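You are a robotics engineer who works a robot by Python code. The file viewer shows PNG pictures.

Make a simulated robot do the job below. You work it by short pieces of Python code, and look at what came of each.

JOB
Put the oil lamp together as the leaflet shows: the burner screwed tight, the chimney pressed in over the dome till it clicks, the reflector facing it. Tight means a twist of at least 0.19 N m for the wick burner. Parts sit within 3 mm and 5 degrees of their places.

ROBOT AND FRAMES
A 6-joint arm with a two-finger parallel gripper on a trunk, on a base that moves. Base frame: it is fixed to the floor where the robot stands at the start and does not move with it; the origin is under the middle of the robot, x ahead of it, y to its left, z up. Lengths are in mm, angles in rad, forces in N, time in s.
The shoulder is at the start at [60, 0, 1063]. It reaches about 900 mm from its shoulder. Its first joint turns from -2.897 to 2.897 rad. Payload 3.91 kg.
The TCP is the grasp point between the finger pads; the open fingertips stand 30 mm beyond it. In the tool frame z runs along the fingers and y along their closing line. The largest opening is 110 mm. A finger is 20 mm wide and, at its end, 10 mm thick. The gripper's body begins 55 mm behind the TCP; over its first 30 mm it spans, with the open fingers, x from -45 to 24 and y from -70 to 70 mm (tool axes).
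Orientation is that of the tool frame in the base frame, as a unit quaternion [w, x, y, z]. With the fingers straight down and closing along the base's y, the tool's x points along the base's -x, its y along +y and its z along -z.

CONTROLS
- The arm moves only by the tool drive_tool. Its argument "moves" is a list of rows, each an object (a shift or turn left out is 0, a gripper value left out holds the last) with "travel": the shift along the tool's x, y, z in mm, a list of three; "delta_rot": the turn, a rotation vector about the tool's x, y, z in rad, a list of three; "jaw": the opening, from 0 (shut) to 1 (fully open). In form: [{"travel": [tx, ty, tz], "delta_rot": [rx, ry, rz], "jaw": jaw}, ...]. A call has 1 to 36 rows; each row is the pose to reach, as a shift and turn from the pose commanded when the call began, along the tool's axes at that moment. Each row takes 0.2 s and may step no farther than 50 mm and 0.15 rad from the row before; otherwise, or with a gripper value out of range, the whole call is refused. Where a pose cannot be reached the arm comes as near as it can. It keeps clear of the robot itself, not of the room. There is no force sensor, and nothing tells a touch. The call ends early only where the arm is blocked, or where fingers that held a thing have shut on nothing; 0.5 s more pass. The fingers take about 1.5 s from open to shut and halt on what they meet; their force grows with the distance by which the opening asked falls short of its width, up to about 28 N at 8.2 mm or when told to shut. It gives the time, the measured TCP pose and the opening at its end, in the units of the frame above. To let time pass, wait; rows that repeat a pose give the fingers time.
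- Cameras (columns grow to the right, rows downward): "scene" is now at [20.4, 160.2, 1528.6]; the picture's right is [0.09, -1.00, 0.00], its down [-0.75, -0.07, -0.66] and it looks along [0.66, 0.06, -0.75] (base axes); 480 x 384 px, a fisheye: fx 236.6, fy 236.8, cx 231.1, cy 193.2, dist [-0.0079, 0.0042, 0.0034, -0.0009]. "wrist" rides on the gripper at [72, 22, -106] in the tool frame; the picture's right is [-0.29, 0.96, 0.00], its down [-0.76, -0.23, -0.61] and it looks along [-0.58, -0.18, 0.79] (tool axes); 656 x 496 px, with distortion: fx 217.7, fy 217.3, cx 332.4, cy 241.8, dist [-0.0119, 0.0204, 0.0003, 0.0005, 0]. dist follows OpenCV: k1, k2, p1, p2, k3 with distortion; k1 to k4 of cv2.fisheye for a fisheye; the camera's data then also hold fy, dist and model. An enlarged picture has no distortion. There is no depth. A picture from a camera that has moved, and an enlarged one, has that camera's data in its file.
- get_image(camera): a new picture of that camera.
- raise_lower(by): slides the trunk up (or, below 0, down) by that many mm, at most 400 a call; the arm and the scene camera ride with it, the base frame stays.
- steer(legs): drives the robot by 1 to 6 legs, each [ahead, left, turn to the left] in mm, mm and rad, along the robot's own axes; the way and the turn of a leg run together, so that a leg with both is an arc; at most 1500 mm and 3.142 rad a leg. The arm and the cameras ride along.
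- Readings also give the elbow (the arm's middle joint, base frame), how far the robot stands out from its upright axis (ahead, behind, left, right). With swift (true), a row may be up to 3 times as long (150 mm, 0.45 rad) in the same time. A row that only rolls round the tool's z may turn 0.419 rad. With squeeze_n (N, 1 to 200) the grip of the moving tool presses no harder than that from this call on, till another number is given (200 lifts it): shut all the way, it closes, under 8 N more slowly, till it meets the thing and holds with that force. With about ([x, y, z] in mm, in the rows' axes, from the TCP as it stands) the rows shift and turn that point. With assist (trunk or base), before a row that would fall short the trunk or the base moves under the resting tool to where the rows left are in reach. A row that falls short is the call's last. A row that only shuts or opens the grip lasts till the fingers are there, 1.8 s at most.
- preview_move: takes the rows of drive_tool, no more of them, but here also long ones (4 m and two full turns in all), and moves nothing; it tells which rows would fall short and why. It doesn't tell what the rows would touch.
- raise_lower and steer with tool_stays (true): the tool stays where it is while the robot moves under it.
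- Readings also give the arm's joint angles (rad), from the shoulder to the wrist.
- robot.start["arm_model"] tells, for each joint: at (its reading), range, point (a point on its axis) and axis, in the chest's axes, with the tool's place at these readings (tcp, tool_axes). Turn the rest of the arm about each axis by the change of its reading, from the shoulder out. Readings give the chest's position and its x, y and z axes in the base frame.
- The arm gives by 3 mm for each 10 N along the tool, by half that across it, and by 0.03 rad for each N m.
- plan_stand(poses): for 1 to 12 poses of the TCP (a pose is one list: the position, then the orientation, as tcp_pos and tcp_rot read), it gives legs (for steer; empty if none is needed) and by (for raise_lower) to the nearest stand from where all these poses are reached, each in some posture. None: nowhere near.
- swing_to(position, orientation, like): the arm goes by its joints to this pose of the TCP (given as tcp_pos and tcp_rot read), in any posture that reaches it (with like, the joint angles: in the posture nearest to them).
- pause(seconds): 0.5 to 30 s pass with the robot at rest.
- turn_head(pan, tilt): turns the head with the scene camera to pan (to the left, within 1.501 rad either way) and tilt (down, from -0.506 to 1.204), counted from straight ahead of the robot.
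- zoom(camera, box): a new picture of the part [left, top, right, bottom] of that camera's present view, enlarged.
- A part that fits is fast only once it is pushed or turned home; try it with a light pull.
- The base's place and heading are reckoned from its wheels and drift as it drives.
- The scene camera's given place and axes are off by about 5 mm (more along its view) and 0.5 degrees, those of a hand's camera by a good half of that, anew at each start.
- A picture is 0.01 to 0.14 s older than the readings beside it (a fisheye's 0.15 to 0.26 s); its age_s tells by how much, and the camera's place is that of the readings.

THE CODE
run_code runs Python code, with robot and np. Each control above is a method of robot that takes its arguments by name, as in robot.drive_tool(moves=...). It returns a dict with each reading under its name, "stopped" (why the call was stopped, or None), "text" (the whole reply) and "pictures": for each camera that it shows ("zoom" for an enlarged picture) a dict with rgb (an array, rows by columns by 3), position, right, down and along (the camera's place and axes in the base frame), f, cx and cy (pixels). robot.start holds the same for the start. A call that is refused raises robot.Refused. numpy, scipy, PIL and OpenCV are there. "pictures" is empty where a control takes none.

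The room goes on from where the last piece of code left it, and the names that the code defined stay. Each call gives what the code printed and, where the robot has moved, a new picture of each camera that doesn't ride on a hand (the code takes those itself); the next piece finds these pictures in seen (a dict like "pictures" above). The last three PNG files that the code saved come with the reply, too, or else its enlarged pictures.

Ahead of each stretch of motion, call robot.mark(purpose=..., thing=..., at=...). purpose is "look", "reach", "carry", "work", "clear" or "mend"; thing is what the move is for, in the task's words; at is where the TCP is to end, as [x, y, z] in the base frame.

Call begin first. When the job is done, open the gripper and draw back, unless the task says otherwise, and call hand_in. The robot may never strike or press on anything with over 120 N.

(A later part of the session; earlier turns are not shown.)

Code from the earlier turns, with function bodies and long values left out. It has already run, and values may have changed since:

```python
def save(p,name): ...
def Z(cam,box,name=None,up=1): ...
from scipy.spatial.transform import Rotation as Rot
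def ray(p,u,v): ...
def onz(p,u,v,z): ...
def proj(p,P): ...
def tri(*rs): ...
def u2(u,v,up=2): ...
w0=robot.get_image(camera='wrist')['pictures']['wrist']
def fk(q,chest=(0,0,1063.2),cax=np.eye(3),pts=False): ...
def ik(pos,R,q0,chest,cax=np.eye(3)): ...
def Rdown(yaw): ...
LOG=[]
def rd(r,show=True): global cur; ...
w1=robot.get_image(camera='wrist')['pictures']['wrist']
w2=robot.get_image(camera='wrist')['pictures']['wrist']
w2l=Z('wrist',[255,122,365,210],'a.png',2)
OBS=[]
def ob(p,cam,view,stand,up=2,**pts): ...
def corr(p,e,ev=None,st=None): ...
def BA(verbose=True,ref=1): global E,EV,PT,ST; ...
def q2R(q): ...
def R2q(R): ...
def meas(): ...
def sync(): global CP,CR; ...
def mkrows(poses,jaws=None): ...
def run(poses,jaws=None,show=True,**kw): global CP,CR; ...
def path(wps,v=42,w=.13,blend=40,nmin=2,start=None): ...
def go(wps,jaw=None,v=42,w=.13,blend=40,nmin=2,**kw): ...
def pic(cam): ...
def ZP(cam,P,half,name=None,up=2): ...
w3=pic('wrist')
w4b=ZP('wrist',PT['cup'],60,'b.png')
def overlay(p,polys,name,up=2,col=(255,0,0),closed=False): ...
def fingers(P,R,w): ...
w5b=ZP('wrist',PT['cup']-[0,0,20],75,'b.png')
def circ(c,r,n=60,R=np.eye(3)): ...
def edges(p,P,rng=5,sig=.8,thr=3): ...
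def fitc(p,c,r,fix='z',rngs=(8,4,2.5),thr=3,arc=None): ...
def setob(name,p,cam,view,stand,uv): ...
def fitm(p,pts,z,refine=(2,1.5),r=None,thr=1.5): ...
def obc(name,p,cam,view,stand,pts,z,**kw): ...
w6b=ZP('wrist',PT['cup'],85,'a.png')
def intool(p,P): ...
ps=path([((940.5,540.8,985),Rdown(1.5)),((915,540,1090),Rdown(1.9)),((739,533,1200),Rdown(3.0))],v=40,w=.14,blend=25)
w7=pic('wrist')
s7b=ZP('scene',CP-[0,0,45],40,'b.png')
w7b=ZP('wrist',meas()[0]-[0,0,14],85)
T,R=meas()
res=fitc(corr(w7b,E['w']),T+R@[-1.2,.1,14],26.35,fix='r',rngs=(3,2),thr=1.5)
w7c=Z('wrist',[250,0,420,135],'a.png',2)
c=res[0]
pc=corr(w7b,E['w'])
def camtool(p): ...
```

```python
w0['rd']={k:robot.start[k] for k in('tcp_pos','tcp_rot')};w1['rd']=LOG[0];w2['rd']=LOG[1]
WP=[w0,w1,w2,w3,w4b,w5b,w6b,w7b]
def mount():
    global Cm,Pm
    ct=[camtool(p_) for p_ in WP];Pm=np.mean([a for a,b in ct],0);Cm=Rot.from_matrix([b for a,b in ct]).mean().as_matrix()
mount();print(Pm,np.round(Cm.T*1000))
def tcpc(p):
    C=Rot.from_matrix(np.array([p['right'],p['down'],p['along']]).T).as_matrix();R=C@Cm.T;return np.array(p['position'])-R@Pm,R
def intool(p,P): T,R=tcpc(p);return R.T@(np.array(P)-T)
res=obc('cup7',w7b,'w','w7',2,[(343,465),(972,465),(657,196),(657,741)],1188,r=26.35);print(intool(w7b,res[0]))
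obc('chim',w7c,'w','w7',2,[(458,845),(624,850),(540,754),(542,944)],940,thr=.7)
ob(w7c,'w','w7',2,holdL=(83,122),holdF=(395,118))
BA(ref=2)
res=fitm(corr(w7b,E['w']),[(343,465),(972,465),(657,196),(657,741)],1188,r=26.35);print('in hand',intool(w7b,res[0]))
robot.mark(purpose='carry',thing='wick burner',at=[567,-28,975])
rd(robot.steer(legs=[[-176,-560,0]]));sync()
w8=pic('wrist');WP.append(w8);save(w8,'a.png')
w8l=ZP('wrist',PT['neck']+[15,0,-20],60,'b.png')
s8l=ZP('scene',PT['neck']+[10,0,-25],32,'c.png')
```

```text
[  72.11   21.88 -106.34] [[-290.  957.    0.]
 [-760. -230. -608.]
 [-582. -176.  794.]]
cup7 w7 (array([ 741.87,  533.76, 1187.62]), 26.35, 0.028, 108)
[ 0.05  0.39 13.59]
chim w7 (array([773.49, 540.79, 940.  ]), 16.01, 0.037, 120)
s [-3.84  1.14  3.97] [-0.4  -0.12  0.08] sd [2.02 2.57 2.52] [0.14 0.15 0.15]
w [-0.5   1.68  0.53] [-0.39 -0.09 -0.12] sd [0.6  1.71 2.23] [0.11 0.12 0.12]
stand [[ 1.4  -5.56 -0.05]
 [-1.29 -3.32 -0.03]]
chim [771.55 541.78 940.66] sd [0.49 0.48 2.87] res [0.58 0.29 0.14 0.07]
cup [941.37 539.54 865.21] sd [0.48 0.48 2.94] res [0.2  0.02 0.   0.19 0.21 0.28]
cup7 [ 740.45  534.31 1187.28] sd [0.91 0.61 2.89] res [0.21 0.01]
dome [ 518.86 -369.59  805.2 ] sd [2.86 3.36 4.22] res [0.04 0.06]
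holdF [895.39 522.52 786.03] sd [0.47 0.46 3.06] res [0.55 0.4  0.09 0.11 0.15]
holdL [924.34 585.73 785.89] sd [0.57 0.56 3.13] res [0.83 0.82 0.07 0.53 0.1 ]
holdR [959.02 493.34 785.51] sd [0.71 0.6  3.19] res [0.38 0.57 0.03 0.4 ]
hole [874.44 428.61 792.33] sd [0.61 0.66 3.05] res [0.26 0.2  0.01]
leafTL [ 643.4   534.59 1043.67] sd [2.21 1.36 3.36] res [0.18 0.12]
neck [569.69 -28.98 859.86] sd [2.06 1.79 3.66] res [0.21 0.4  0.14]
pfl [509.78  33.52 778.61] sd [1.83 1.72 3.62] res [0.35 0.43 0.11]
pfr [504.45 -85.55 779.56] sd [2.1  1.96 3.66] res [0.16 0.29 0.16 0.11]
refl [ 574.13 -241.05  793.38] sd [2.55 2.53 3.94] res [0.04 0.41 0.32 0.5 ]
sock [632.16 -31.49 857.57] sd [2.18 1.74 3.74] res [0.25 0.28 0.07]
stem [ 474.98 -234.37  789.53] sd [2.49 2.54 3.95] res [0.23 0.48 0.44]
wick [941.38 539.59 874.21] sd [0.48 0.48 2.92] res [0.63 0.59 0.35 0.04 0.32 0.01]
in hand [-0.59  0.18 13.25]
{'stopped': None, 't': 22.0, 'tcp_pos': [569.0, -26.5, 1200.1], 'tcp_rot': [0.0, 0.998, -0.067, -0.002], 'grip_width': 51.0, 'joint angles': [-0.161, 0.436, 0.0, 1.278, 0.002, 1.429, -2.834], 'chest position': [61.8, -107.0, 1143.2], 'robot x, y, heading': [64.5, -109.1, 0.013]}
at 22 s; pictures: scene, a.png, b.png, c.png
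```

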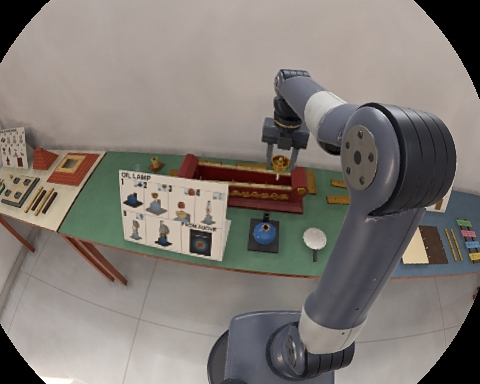

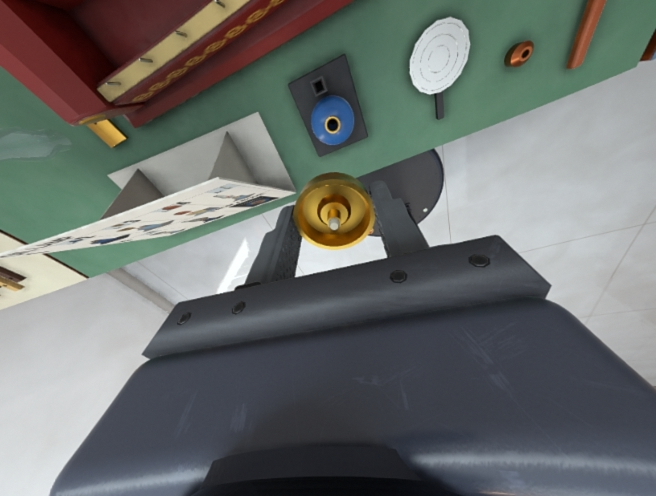

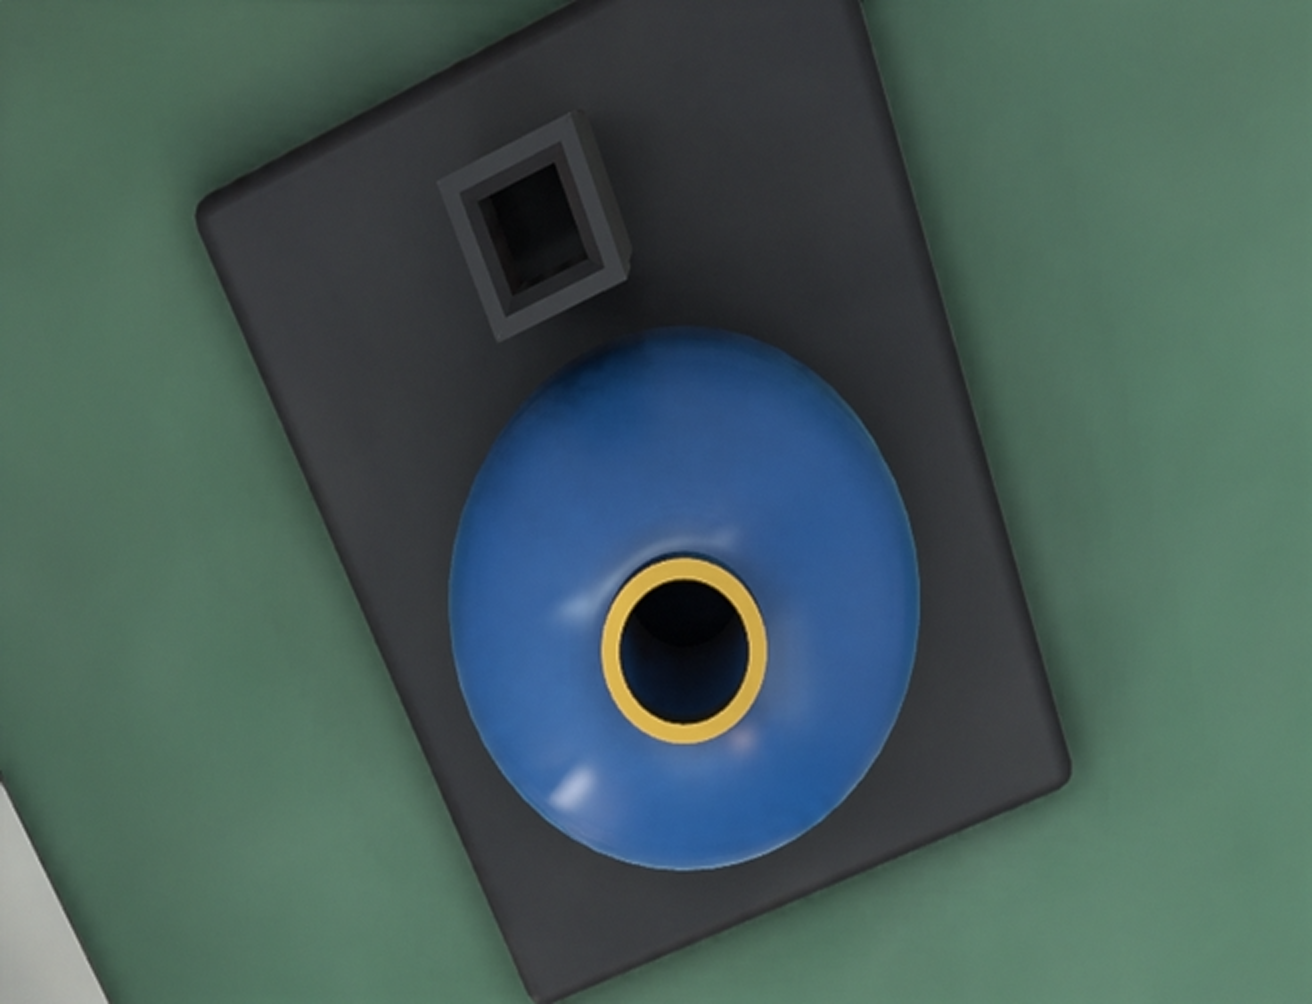

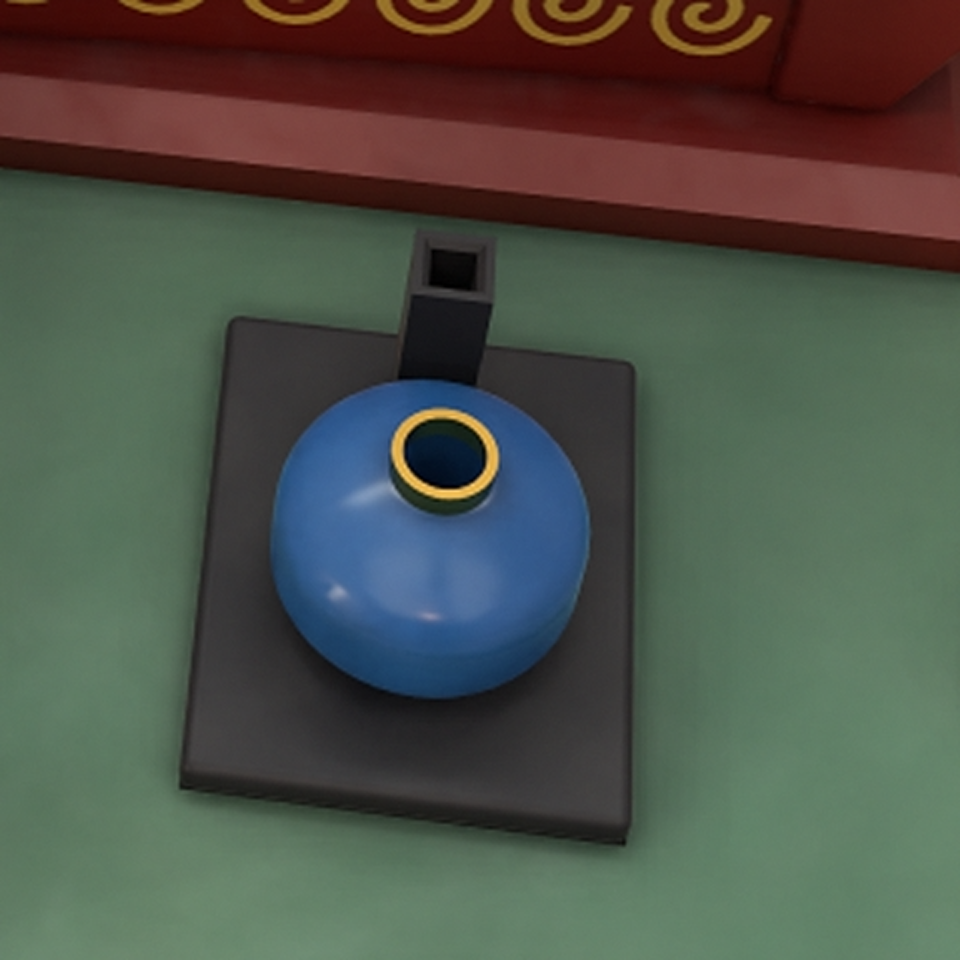

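```python
obc('neck',w8l,'w','w8',3,[(601,650),(768,650),(684,558),(684,744)],860)
obc('neck',s8l,'s','s8',3,[(391,451),(500,457),(443,408),(448,500)],860)
def quadc(pts):
    a,b,c,d=[np.array([*q,1.]) for q in pts];x=np.cross(np.cross(a,c),np.cross(b,d));return tuple(x[:2]/x[2])
ob(w8l,'w','w8',3,sock=quadc([(437,180),(570,114),(628,278),(500,341)]))
ob(s8l,'s','s8',3,sock=quadc([(416,231),(497,239),(493,303),(411,295)]),pfl=(180,787),pfr=(626,844))
w8r=Z('wrist',[398,10,548,125],'a.png',2)
s8r=ZP('scene',(PT['refl']+PT['dome'])/2+[-15,10,0],36,'b.png')
rd(robot.raise_lower(by=-190));sync()
w9=pic('wrist');WP.append(w9)
w9l=ZP('wrist',PT['neck']+[15,0,-20],85,'c.png')
```

```text
neck w8 (array([565.29, -25.18, 860.  ]), 13.93, 0.031, 120)
neck s8 (array([566.54, -22.94, 860.  ]), 13.9, 0.059, 120)
{'stopped': None, 't': 24.9, 'tcp_pos': [568.4, -28.4, 1012.0], 'tcp_rot': [0.0, 0.998, -0.067, -0.003], 'grip_width': 51.0, 'joint angles': [-0.159, 0.436, 0.0, 1.276, 0.002, 1.433, -2.836], 'chest position': [61.5, -107.3, 951.6], 'robot x, y, heading': [64.5, -109.1, 0.013]}
at 25 s; pictures: scene, a.png, b.png, c.png
```

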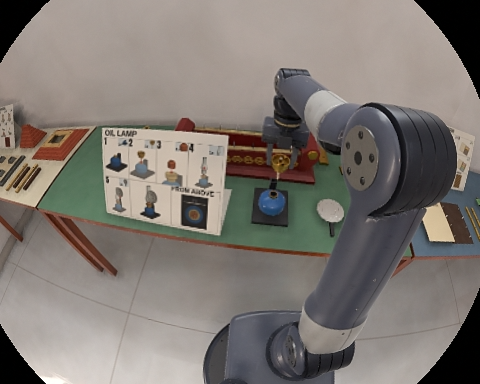

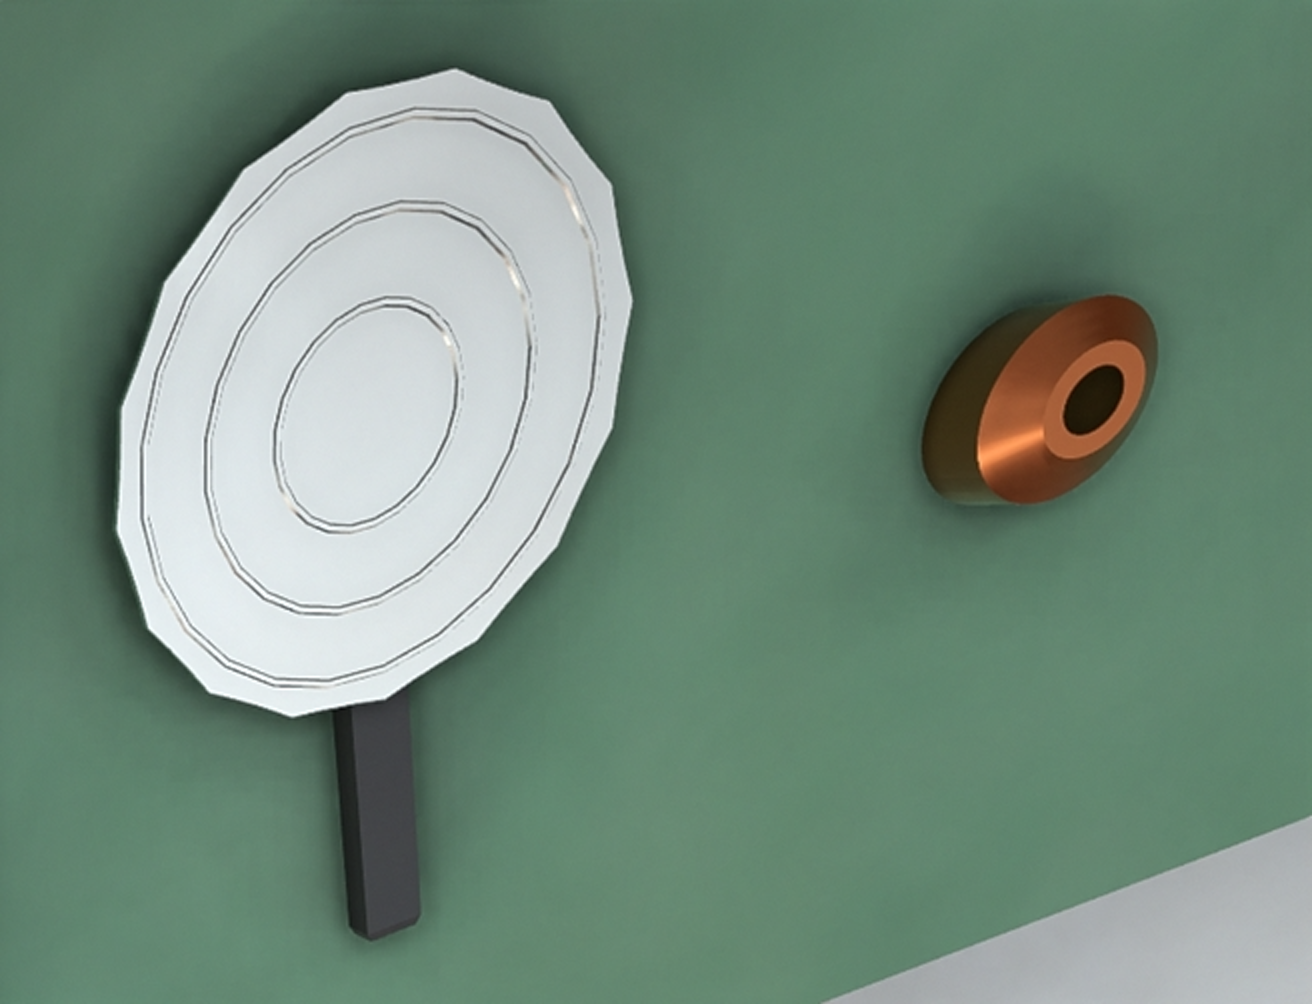

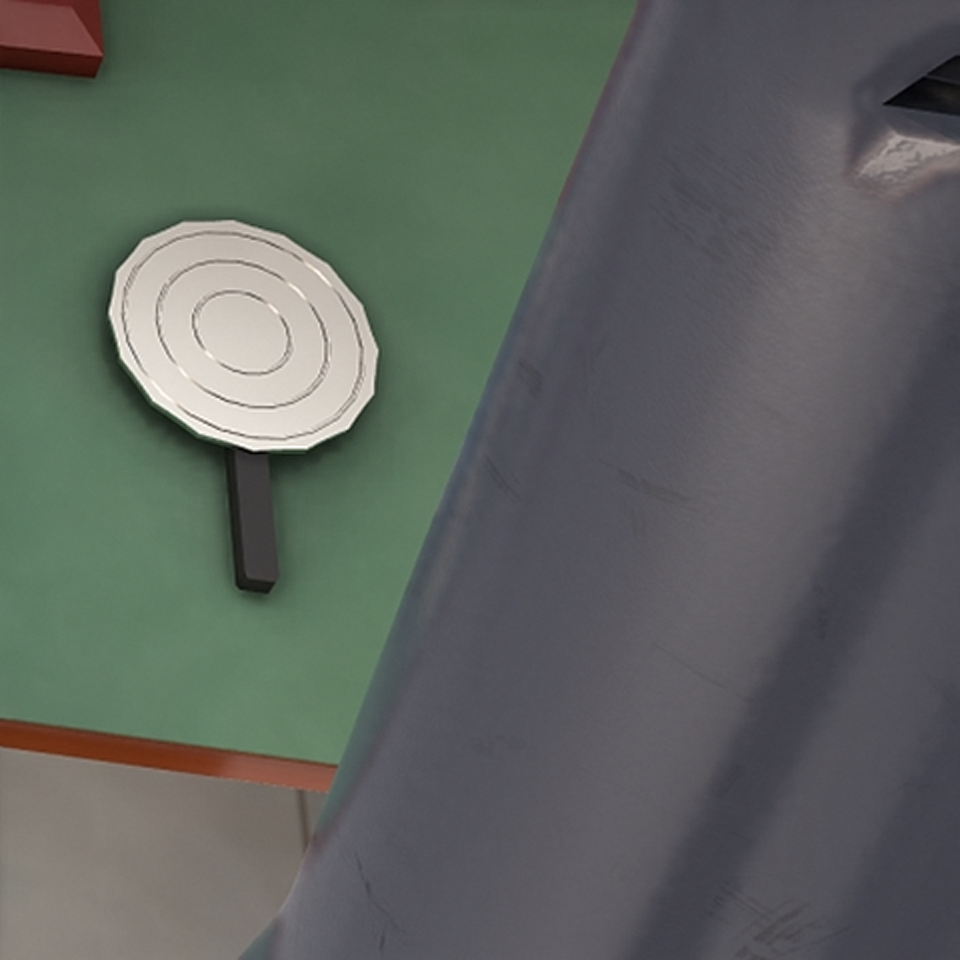

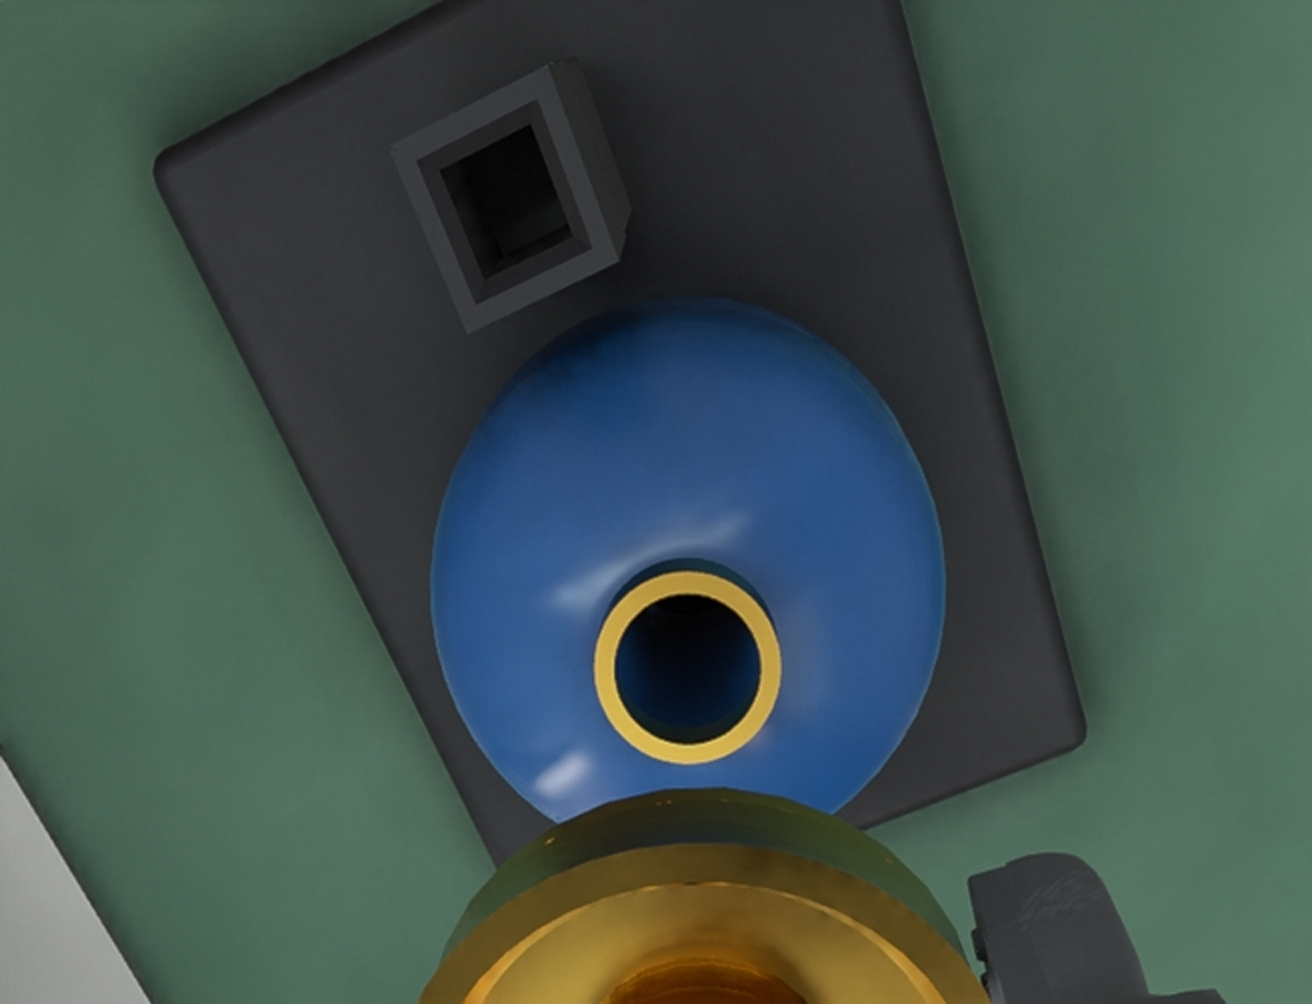

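```python
obc('neck',w9l,'w','w9',3,[(594,665),(782,665),(688,572),(688,765)],860)
ob(w9l,'w','w9',3,sock=quadc([(389,149),(548,66),(619,259),(469,333)]))
ob(w8r,'w','w8',3,dome=(1093.5,401))
ob(w8r,'w','w8',3,refl=quadc([(456,68),(612,428),(293,717),(121,407)]))
ob(s8r,'s','s8',3,refl=(242,332))
s9l=ZP('scene',PT['neck']+[0,0,45],45,'a.png')
w9b=ZP('wrist',meas()[0]-[0,0,14],85)
BA(ref=3)
print(tcpc(w9),CP)
```

```text
neck w9 (array([565.49, -25.57, 860.  ]), 13.99, 0.029, 120)
s [-3.8   1.12  3.75] [-0.41 -0.08  0.09] sd [1.95 2.54 2.49] [0.13 0.14 0.14]
w [-0.55  1.52  0.39] [-0.4  -0.12 -0.11] sd [0.53 1.69 2.2 ] [0.09 0.11 0.11]
stand [[-2.01 -2.79  0.04]
 [-4.76 -0.74  0.07]
 [-3.92  3.72  0.03]]
chim [767.39 545.74 940.35] sd [2.32 1.9  2.85] res [0.47 0.28 0.16 0.04]
cup [937.22 543.55 864.95] sd [2.39 2.04 2.92] res [0.17 0.02 0.   0.16 0.23 0.27]
cup7 [ 736.39  538.26 1187.26] sd [2.64 1.99 2.87] res [0.27 0.01]
dome [ 515.43 -366.14  805.51] sd [1.08 1.44 3.44] res [0.09 0.12 0.08]
holdF [891.21 526.49 785.74] sd [2.29 1.92 3.04] res [0.56 0.39 0.09 0.11 0.18]
holdL [920.19 589.77 785.53] sd [2.51 2.13 3.11] res [0.83 0.79 0.08 0.48 0.11]
holdR [954.87 497.3  785.3 ] sd [2.35 2.01 3.19] res [0.4  0.59 0.03 0.35]
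hole [870.22 432.52 792.19] sd [2.07 1.76 3.05] res [0.25 0.18 0.01]
leafTL [ 639.02  538.15 1043.65] sd [2.82 1.86 3.33] res [0.14 0.1 ]
neck [565.81 -25.28 860.49] sd [0.62 0.6  3.04] res [0.12 0.36 0.27 0.12 0.36 0.01]
pfl [506.01  36.8  778.6 ] sd [0.95 0.8  3.32] res [0.33 0.41 0.12 0.14]
pfr [500.86 -82.29 779.56] sd [0.82 0.72 3.27] res [0.19 0.26 0.13 0.14 0.02]
refl [ 571.04 -237.93  793.01] sd [0.83 0.91 3.33] res [0.11 0.43 0.37 0.65 0.14 0.32]
sock [628.03 -27.93 858.18] sd [0.63 0.6  3.15] res [0.23 0.49 0.12 0.2  0.33 0.02]
stem [ 471.55 -231.13  789.59] sd [0.98 0.97 3.42] res [0.21 0.44 0.41]
wick [937.23 543.61 873.96] sd [2.39 2.04 2.9 ] res [0.65 0.59 0.38 0.04 0.29 0.01]
(array([ 567.78,  -27.97, 1011.38]), array([[ 0.99, -0.13, -0.  ],
       [-0.13, -0.99, -0.  ],
       [-0.  ,  0.  , -1.  ]])) [ 568.4  -28.4 1012. ]
at 25 s; pictures: a.png
```

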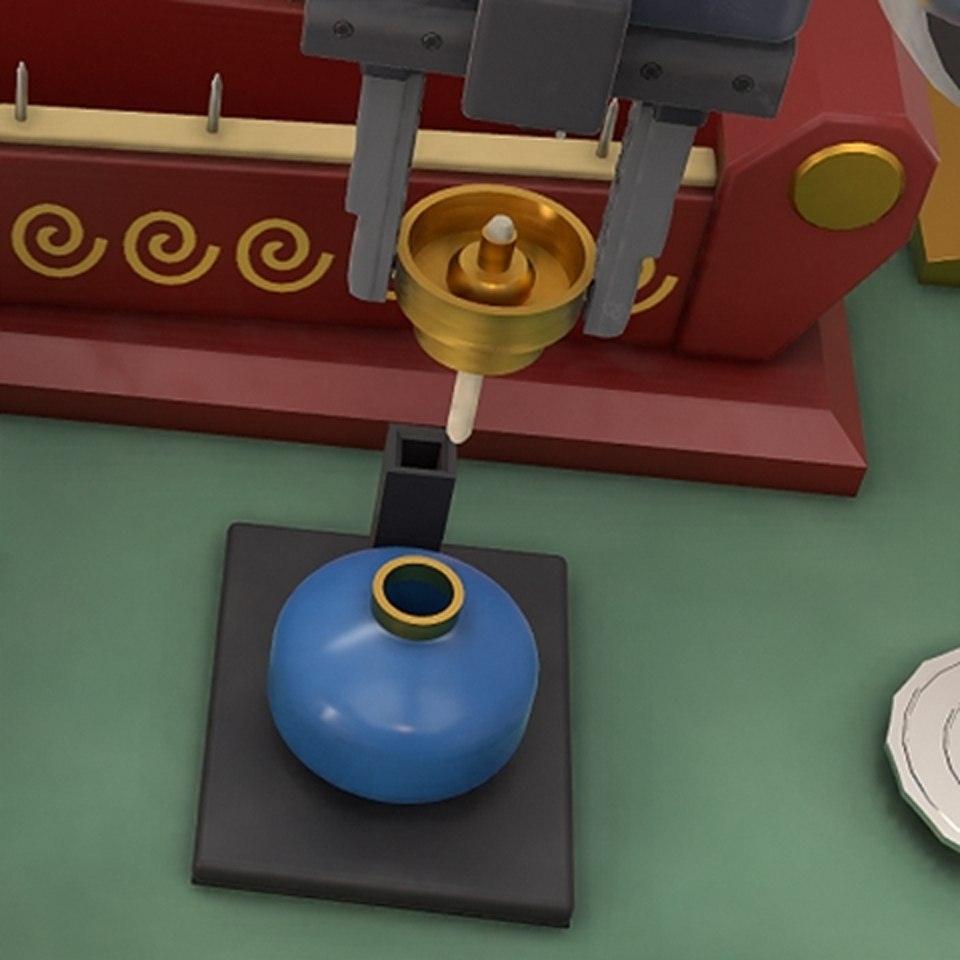

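```python
obc('neck',s9l,'s','s9',3,[(373,588),(465,594),(417,556),(420,627)],860.5)
obc('cup9',s9l,'s','s9',3,[(397,240),(600,262),(495,184),(503,319)],998)
obc('cup9',w9b,'w','w9',3,[(343,465),(972,465),(657,196),(657,741)],998,r=26.35)
robot.mark(purpose='carry',thing='wick burner',at=[566,-25,908])
yaw=3.05
go([((566.4,-25.2,908),Rdown(yaw))],v=28)
w10=pic('wrist');WP.append(w10);print(tcpc(w10)[0])
s10l=ZP('scene',PT['neck']+[0,0,-5],36)
pc=corr(s10l,E['s']);N=PT['neck'].copy();c=np.r_[N[:2],tcpc(w10)[0][2]-13.3]
overlay(pc,[circ(c,26.35),circ(c-[0,0,29],18),circ(N,14)],'a.png')
w10l=ZP('wrist',PT['neck']+[15,0,-10],110,'b.png')
```

```text
neck s9 (array([567.2 , -25.84, 860.5 ]), 14.0, 0.072, 120)
cup9 s9 (array([569.66, -28.09, 998.  ]), 26.45, 0.083, 115)
cup9 w9 (array([568.02, -28.27, 996.51]), 26.35, 0.074, 20)
{'stopped': None, 't': 26.5, 'tcp_pos': [565.5, -24.6, 907.5], 'tcp_rot': [0.001, 0.999, -0.046, 0.002], 'grip_width': 51.0, 'joint angles': [-0.168, 0.532, 0.0, 1.468, -0.002, 1.138, -2.866], 'chest position': [61.6, -107.2, 951.5], 'robot x, y, heading': [64.5, -109.0, 0.013]}
  meas-cmd [-0.9  0.6 -0.5] [-0.12 -0.22 -0.02]
[566.66 -23.91 907.96]
at 26 s; pictures: scene, a.png, b.png
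```

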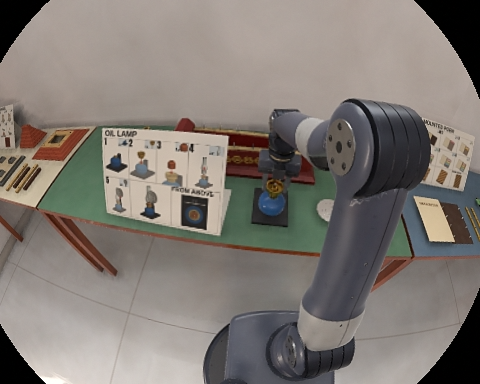

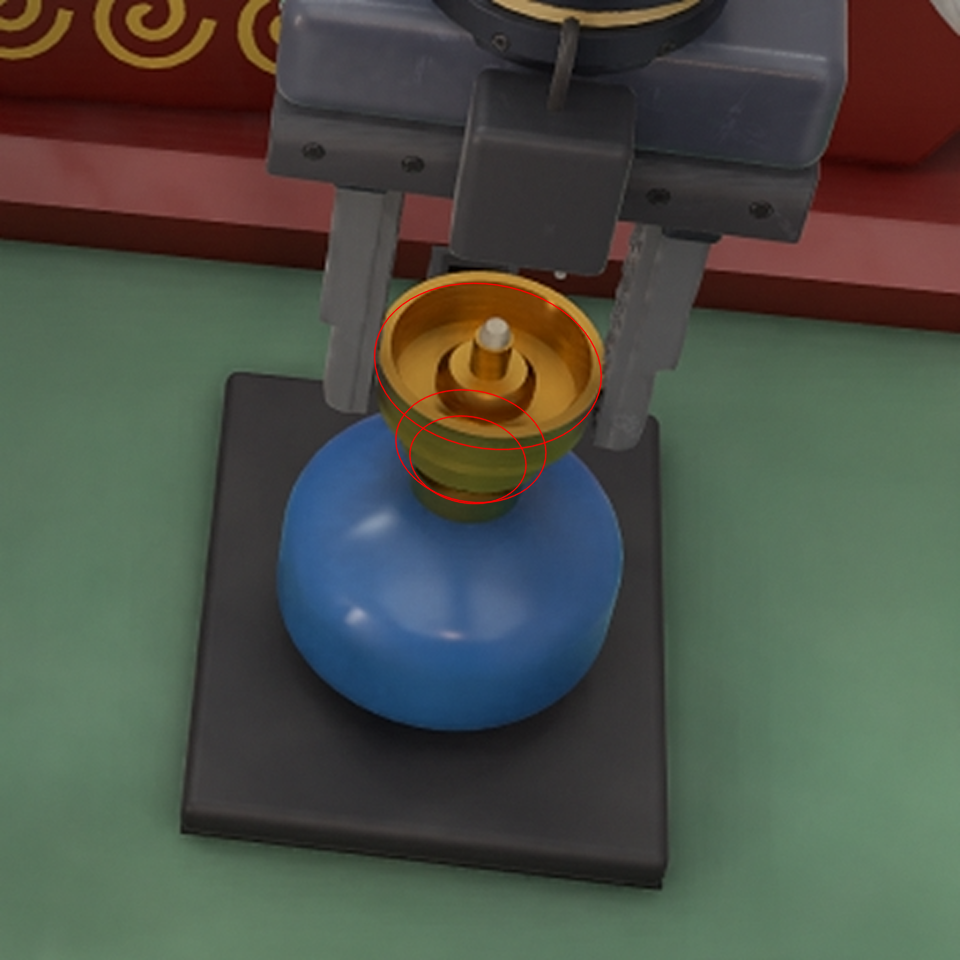

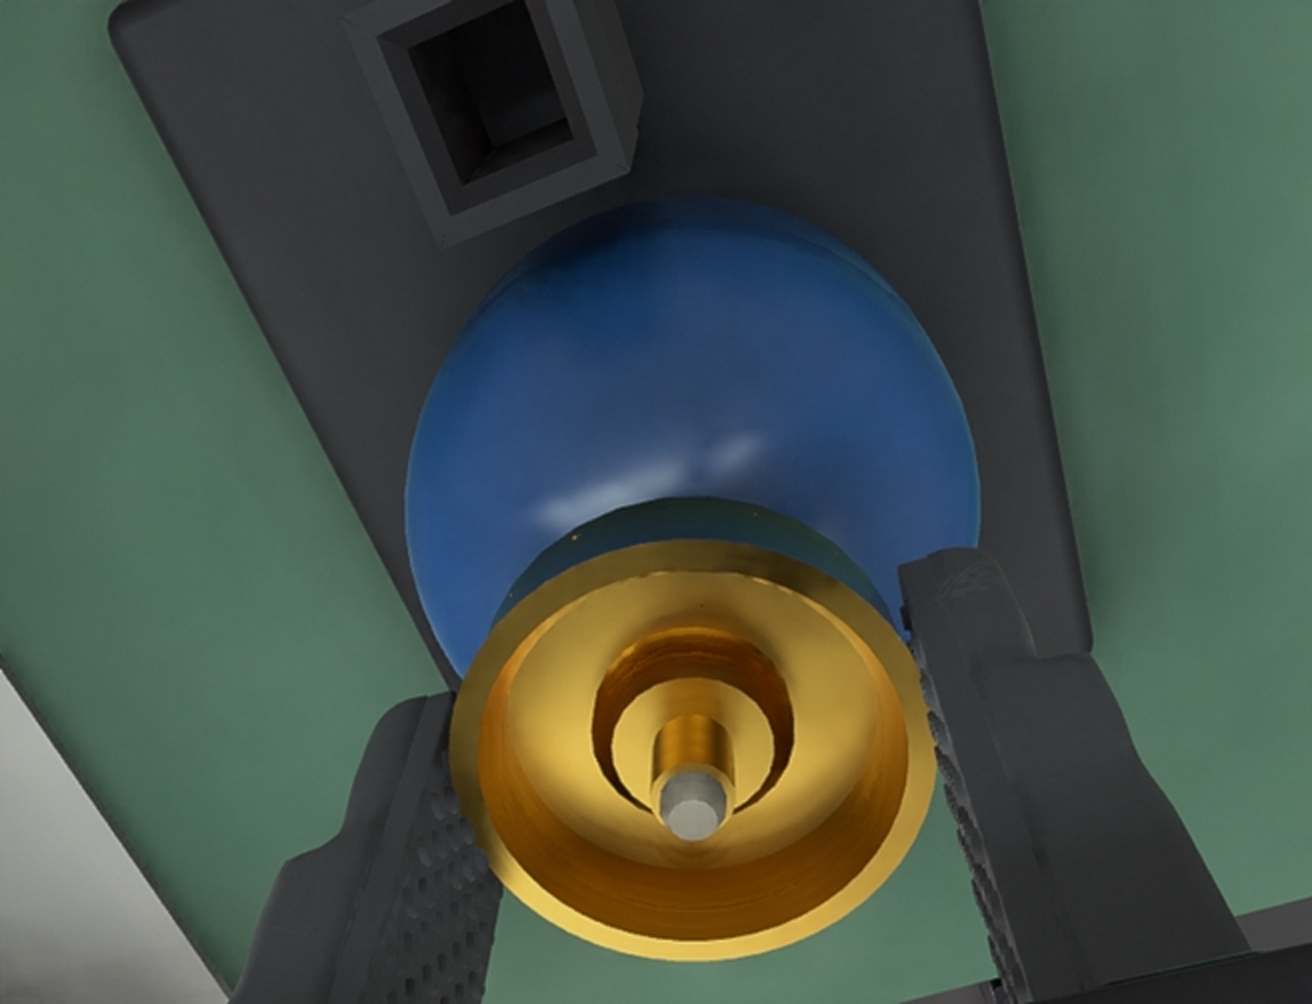

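```python
OBS[:]=[o for o in OBS if o[0]!='cup9']
def sockob(p,cam,view,stand,BL,BR,FR,FL):
    OBS[:]=[o for o in OBS if not(o[0] in('sock','kBL','kBR','kFR','kFL') and o[3]==view)]
    ob(p,cam,view,stand,kBL=BL,kBR=BR,kFR=FR,kFL=FL,sock=quadc([BL,BR,FR,FL]))
sockob(w8l,'w','w8',3,(437,180),(570,114),(628,278),(500,341))
sockob(w9l,'w','w9',3,(389,149),(548,66),(619,259),(469,333))
sockob(w2l,'w','w2',1,(803,905),(698,930),(665,831),(772,807))
ob(w10l,'w','w10',3,kBL=(341,18),kFR=(630,173),kFL=(440,248))
ob(s9l,'s','s9',3,pfl=(192,882),pfr=(570,926))
ob(s10l,'s','s10',3,pfl=(181,831),pfr=(662,887))
obc('cup10',s10l,'s','s10',3,[(377,345),(604,365),(484,271),(497,438)],894.6)
obc('cup10',w10l,'w','w10',3,[(450,745),(937,750),(694,539),(692,962)],894.6,r=26.35)
BA(ref=3,verbose=False)
for k in('neck','cup10','sock','kBL','kBR','kFR','kFL'):print(k,PT[k])
print(EV['w10'][:3],EV['s10'][:3],np.degrees(EV['s10'][3:]))
print(fitm(corr(w10l,E['w'],EV['w10']),[(450,745),(937,750),(694,539),(692,962)],894.6,r=26.35))
for p_,v_,pts in((w10l,'w10',[(405,515),(981,505),(420,610),(470,325),(920,320)]),(w9l,'w9',[(430,595),(946,585),(470,750),(910,735),(500,390)])):
    print(fitm(corr(p_,E['w'],EV[v_]),pts,832,refine=None))
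```

```text
cup10 s10 (array([569.73, -26.24, 894.6 ]), 26.61, 0.063, 110)
cup10 w10 (array([566.25, -23.97, 894.61]), 26.35, 0.028, 108)
neck [566.1  -24.99 861.49]
cup10 [567.47 -25.43 897.8 ]
sock [628.11 -27.64 859.14]
kBL [639.59 -17.05 859.46]
kBR [638.6  -39.1  859.79]
kFR [616.62 -38.22 859.46]
kFL [617.72 -16.32 859.7 ]
[-0.27 -0.49 -0.12] [0.04 0.03 0.01] [ 0.03 -0.03  0.01]
(array([565.55, -24.69, 894.43]), 26.35, 0.029, 108)
(array([566.58, -25.4 , 832.  ]), np.float64(42.0691843579311), np.float64(0.4521257688556588), 5)
(array([566.01, -24.63, 832.  ]), np.float64(42.39857622835341), np.float64(0.8992222174568738), 5)
at 26 s; pictures: none, as the robot has not moved
```

```python
s11l=ZP('scene',N+[0,0,-5],36,'a.png');print(s11l['age_s'],s10l['age_s'],s11l['position'],s10l['position'],s9l['position'],s9l['along']*1000,s10l['along']*1000)
print(fitm(corr(s11l,E['s']),[(377,345),(604,365),(484,271),(497,438)],894.6))
print(fitm(corr(s10l,E['s']),[(377,345),(604,365),(484,271),(497,438)],894.6))
print(fitm(corr(s9l,E['s']),[(373,588),(465,594),(417,556),(420,627)],860.5))
print(fitm(corr(s9l,E['s']),[(397,240),(600,262),(495,184),(503,319)],998))
print(E)
print(robot.get_image(camera='wrist')['text'])
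```

```text
0.218 0.218 [  79.5   52.8 1417.6] [  79.5   52.8 1417.6] [  79.5   52.8 1417.6] [ 656.8   67.  -751.1] [ 656.8   67.  -751.1]
(array([570.07, -26.12, 894.6 ]), 26.6, 0.062, 110)
(array([570.07, -26.11, 894.6 ]), 26.6, 0.061, 110)
(array([567.57, -25.71, 860.5 ]), 13.99, 0.073, 120)
(array([569.91, -27.99, 998.  ]), 26.43, 0.091, 115)
{'s': array([-3.5 ,  0.83,  4.49, -0.01, -0.  ,  0.  ]), 'w': array([-0.32,  1.83,  0.63, -0.01, -0.  , -0.  ])}
taken
at 26 s; pictures: a.png
```

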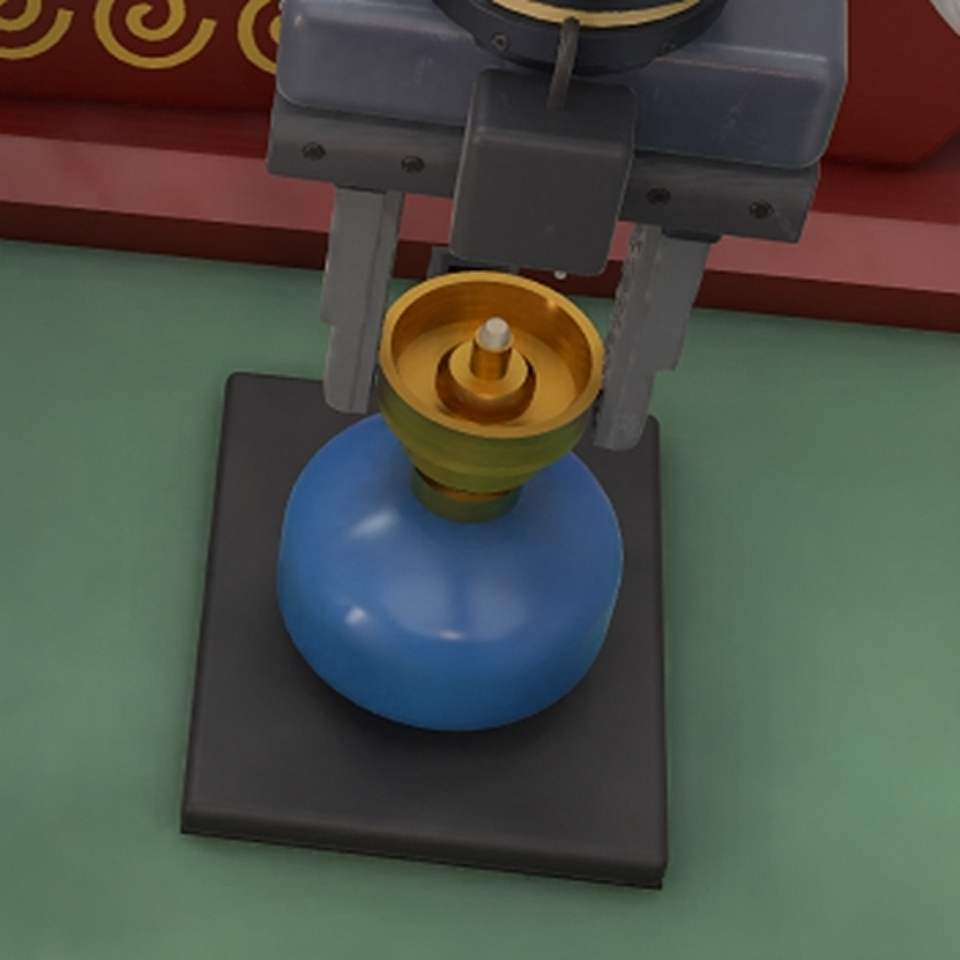

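```python
save(w10,'a.png')
w10k=ZP('wrist',PT['sock'],70,'b.png')
w10r=ZP('wrist',PT['refl']+[-20,-20,0],95,'c.png')
```

```text
at 26 s; pictures: a.png, b.png, c.png
```

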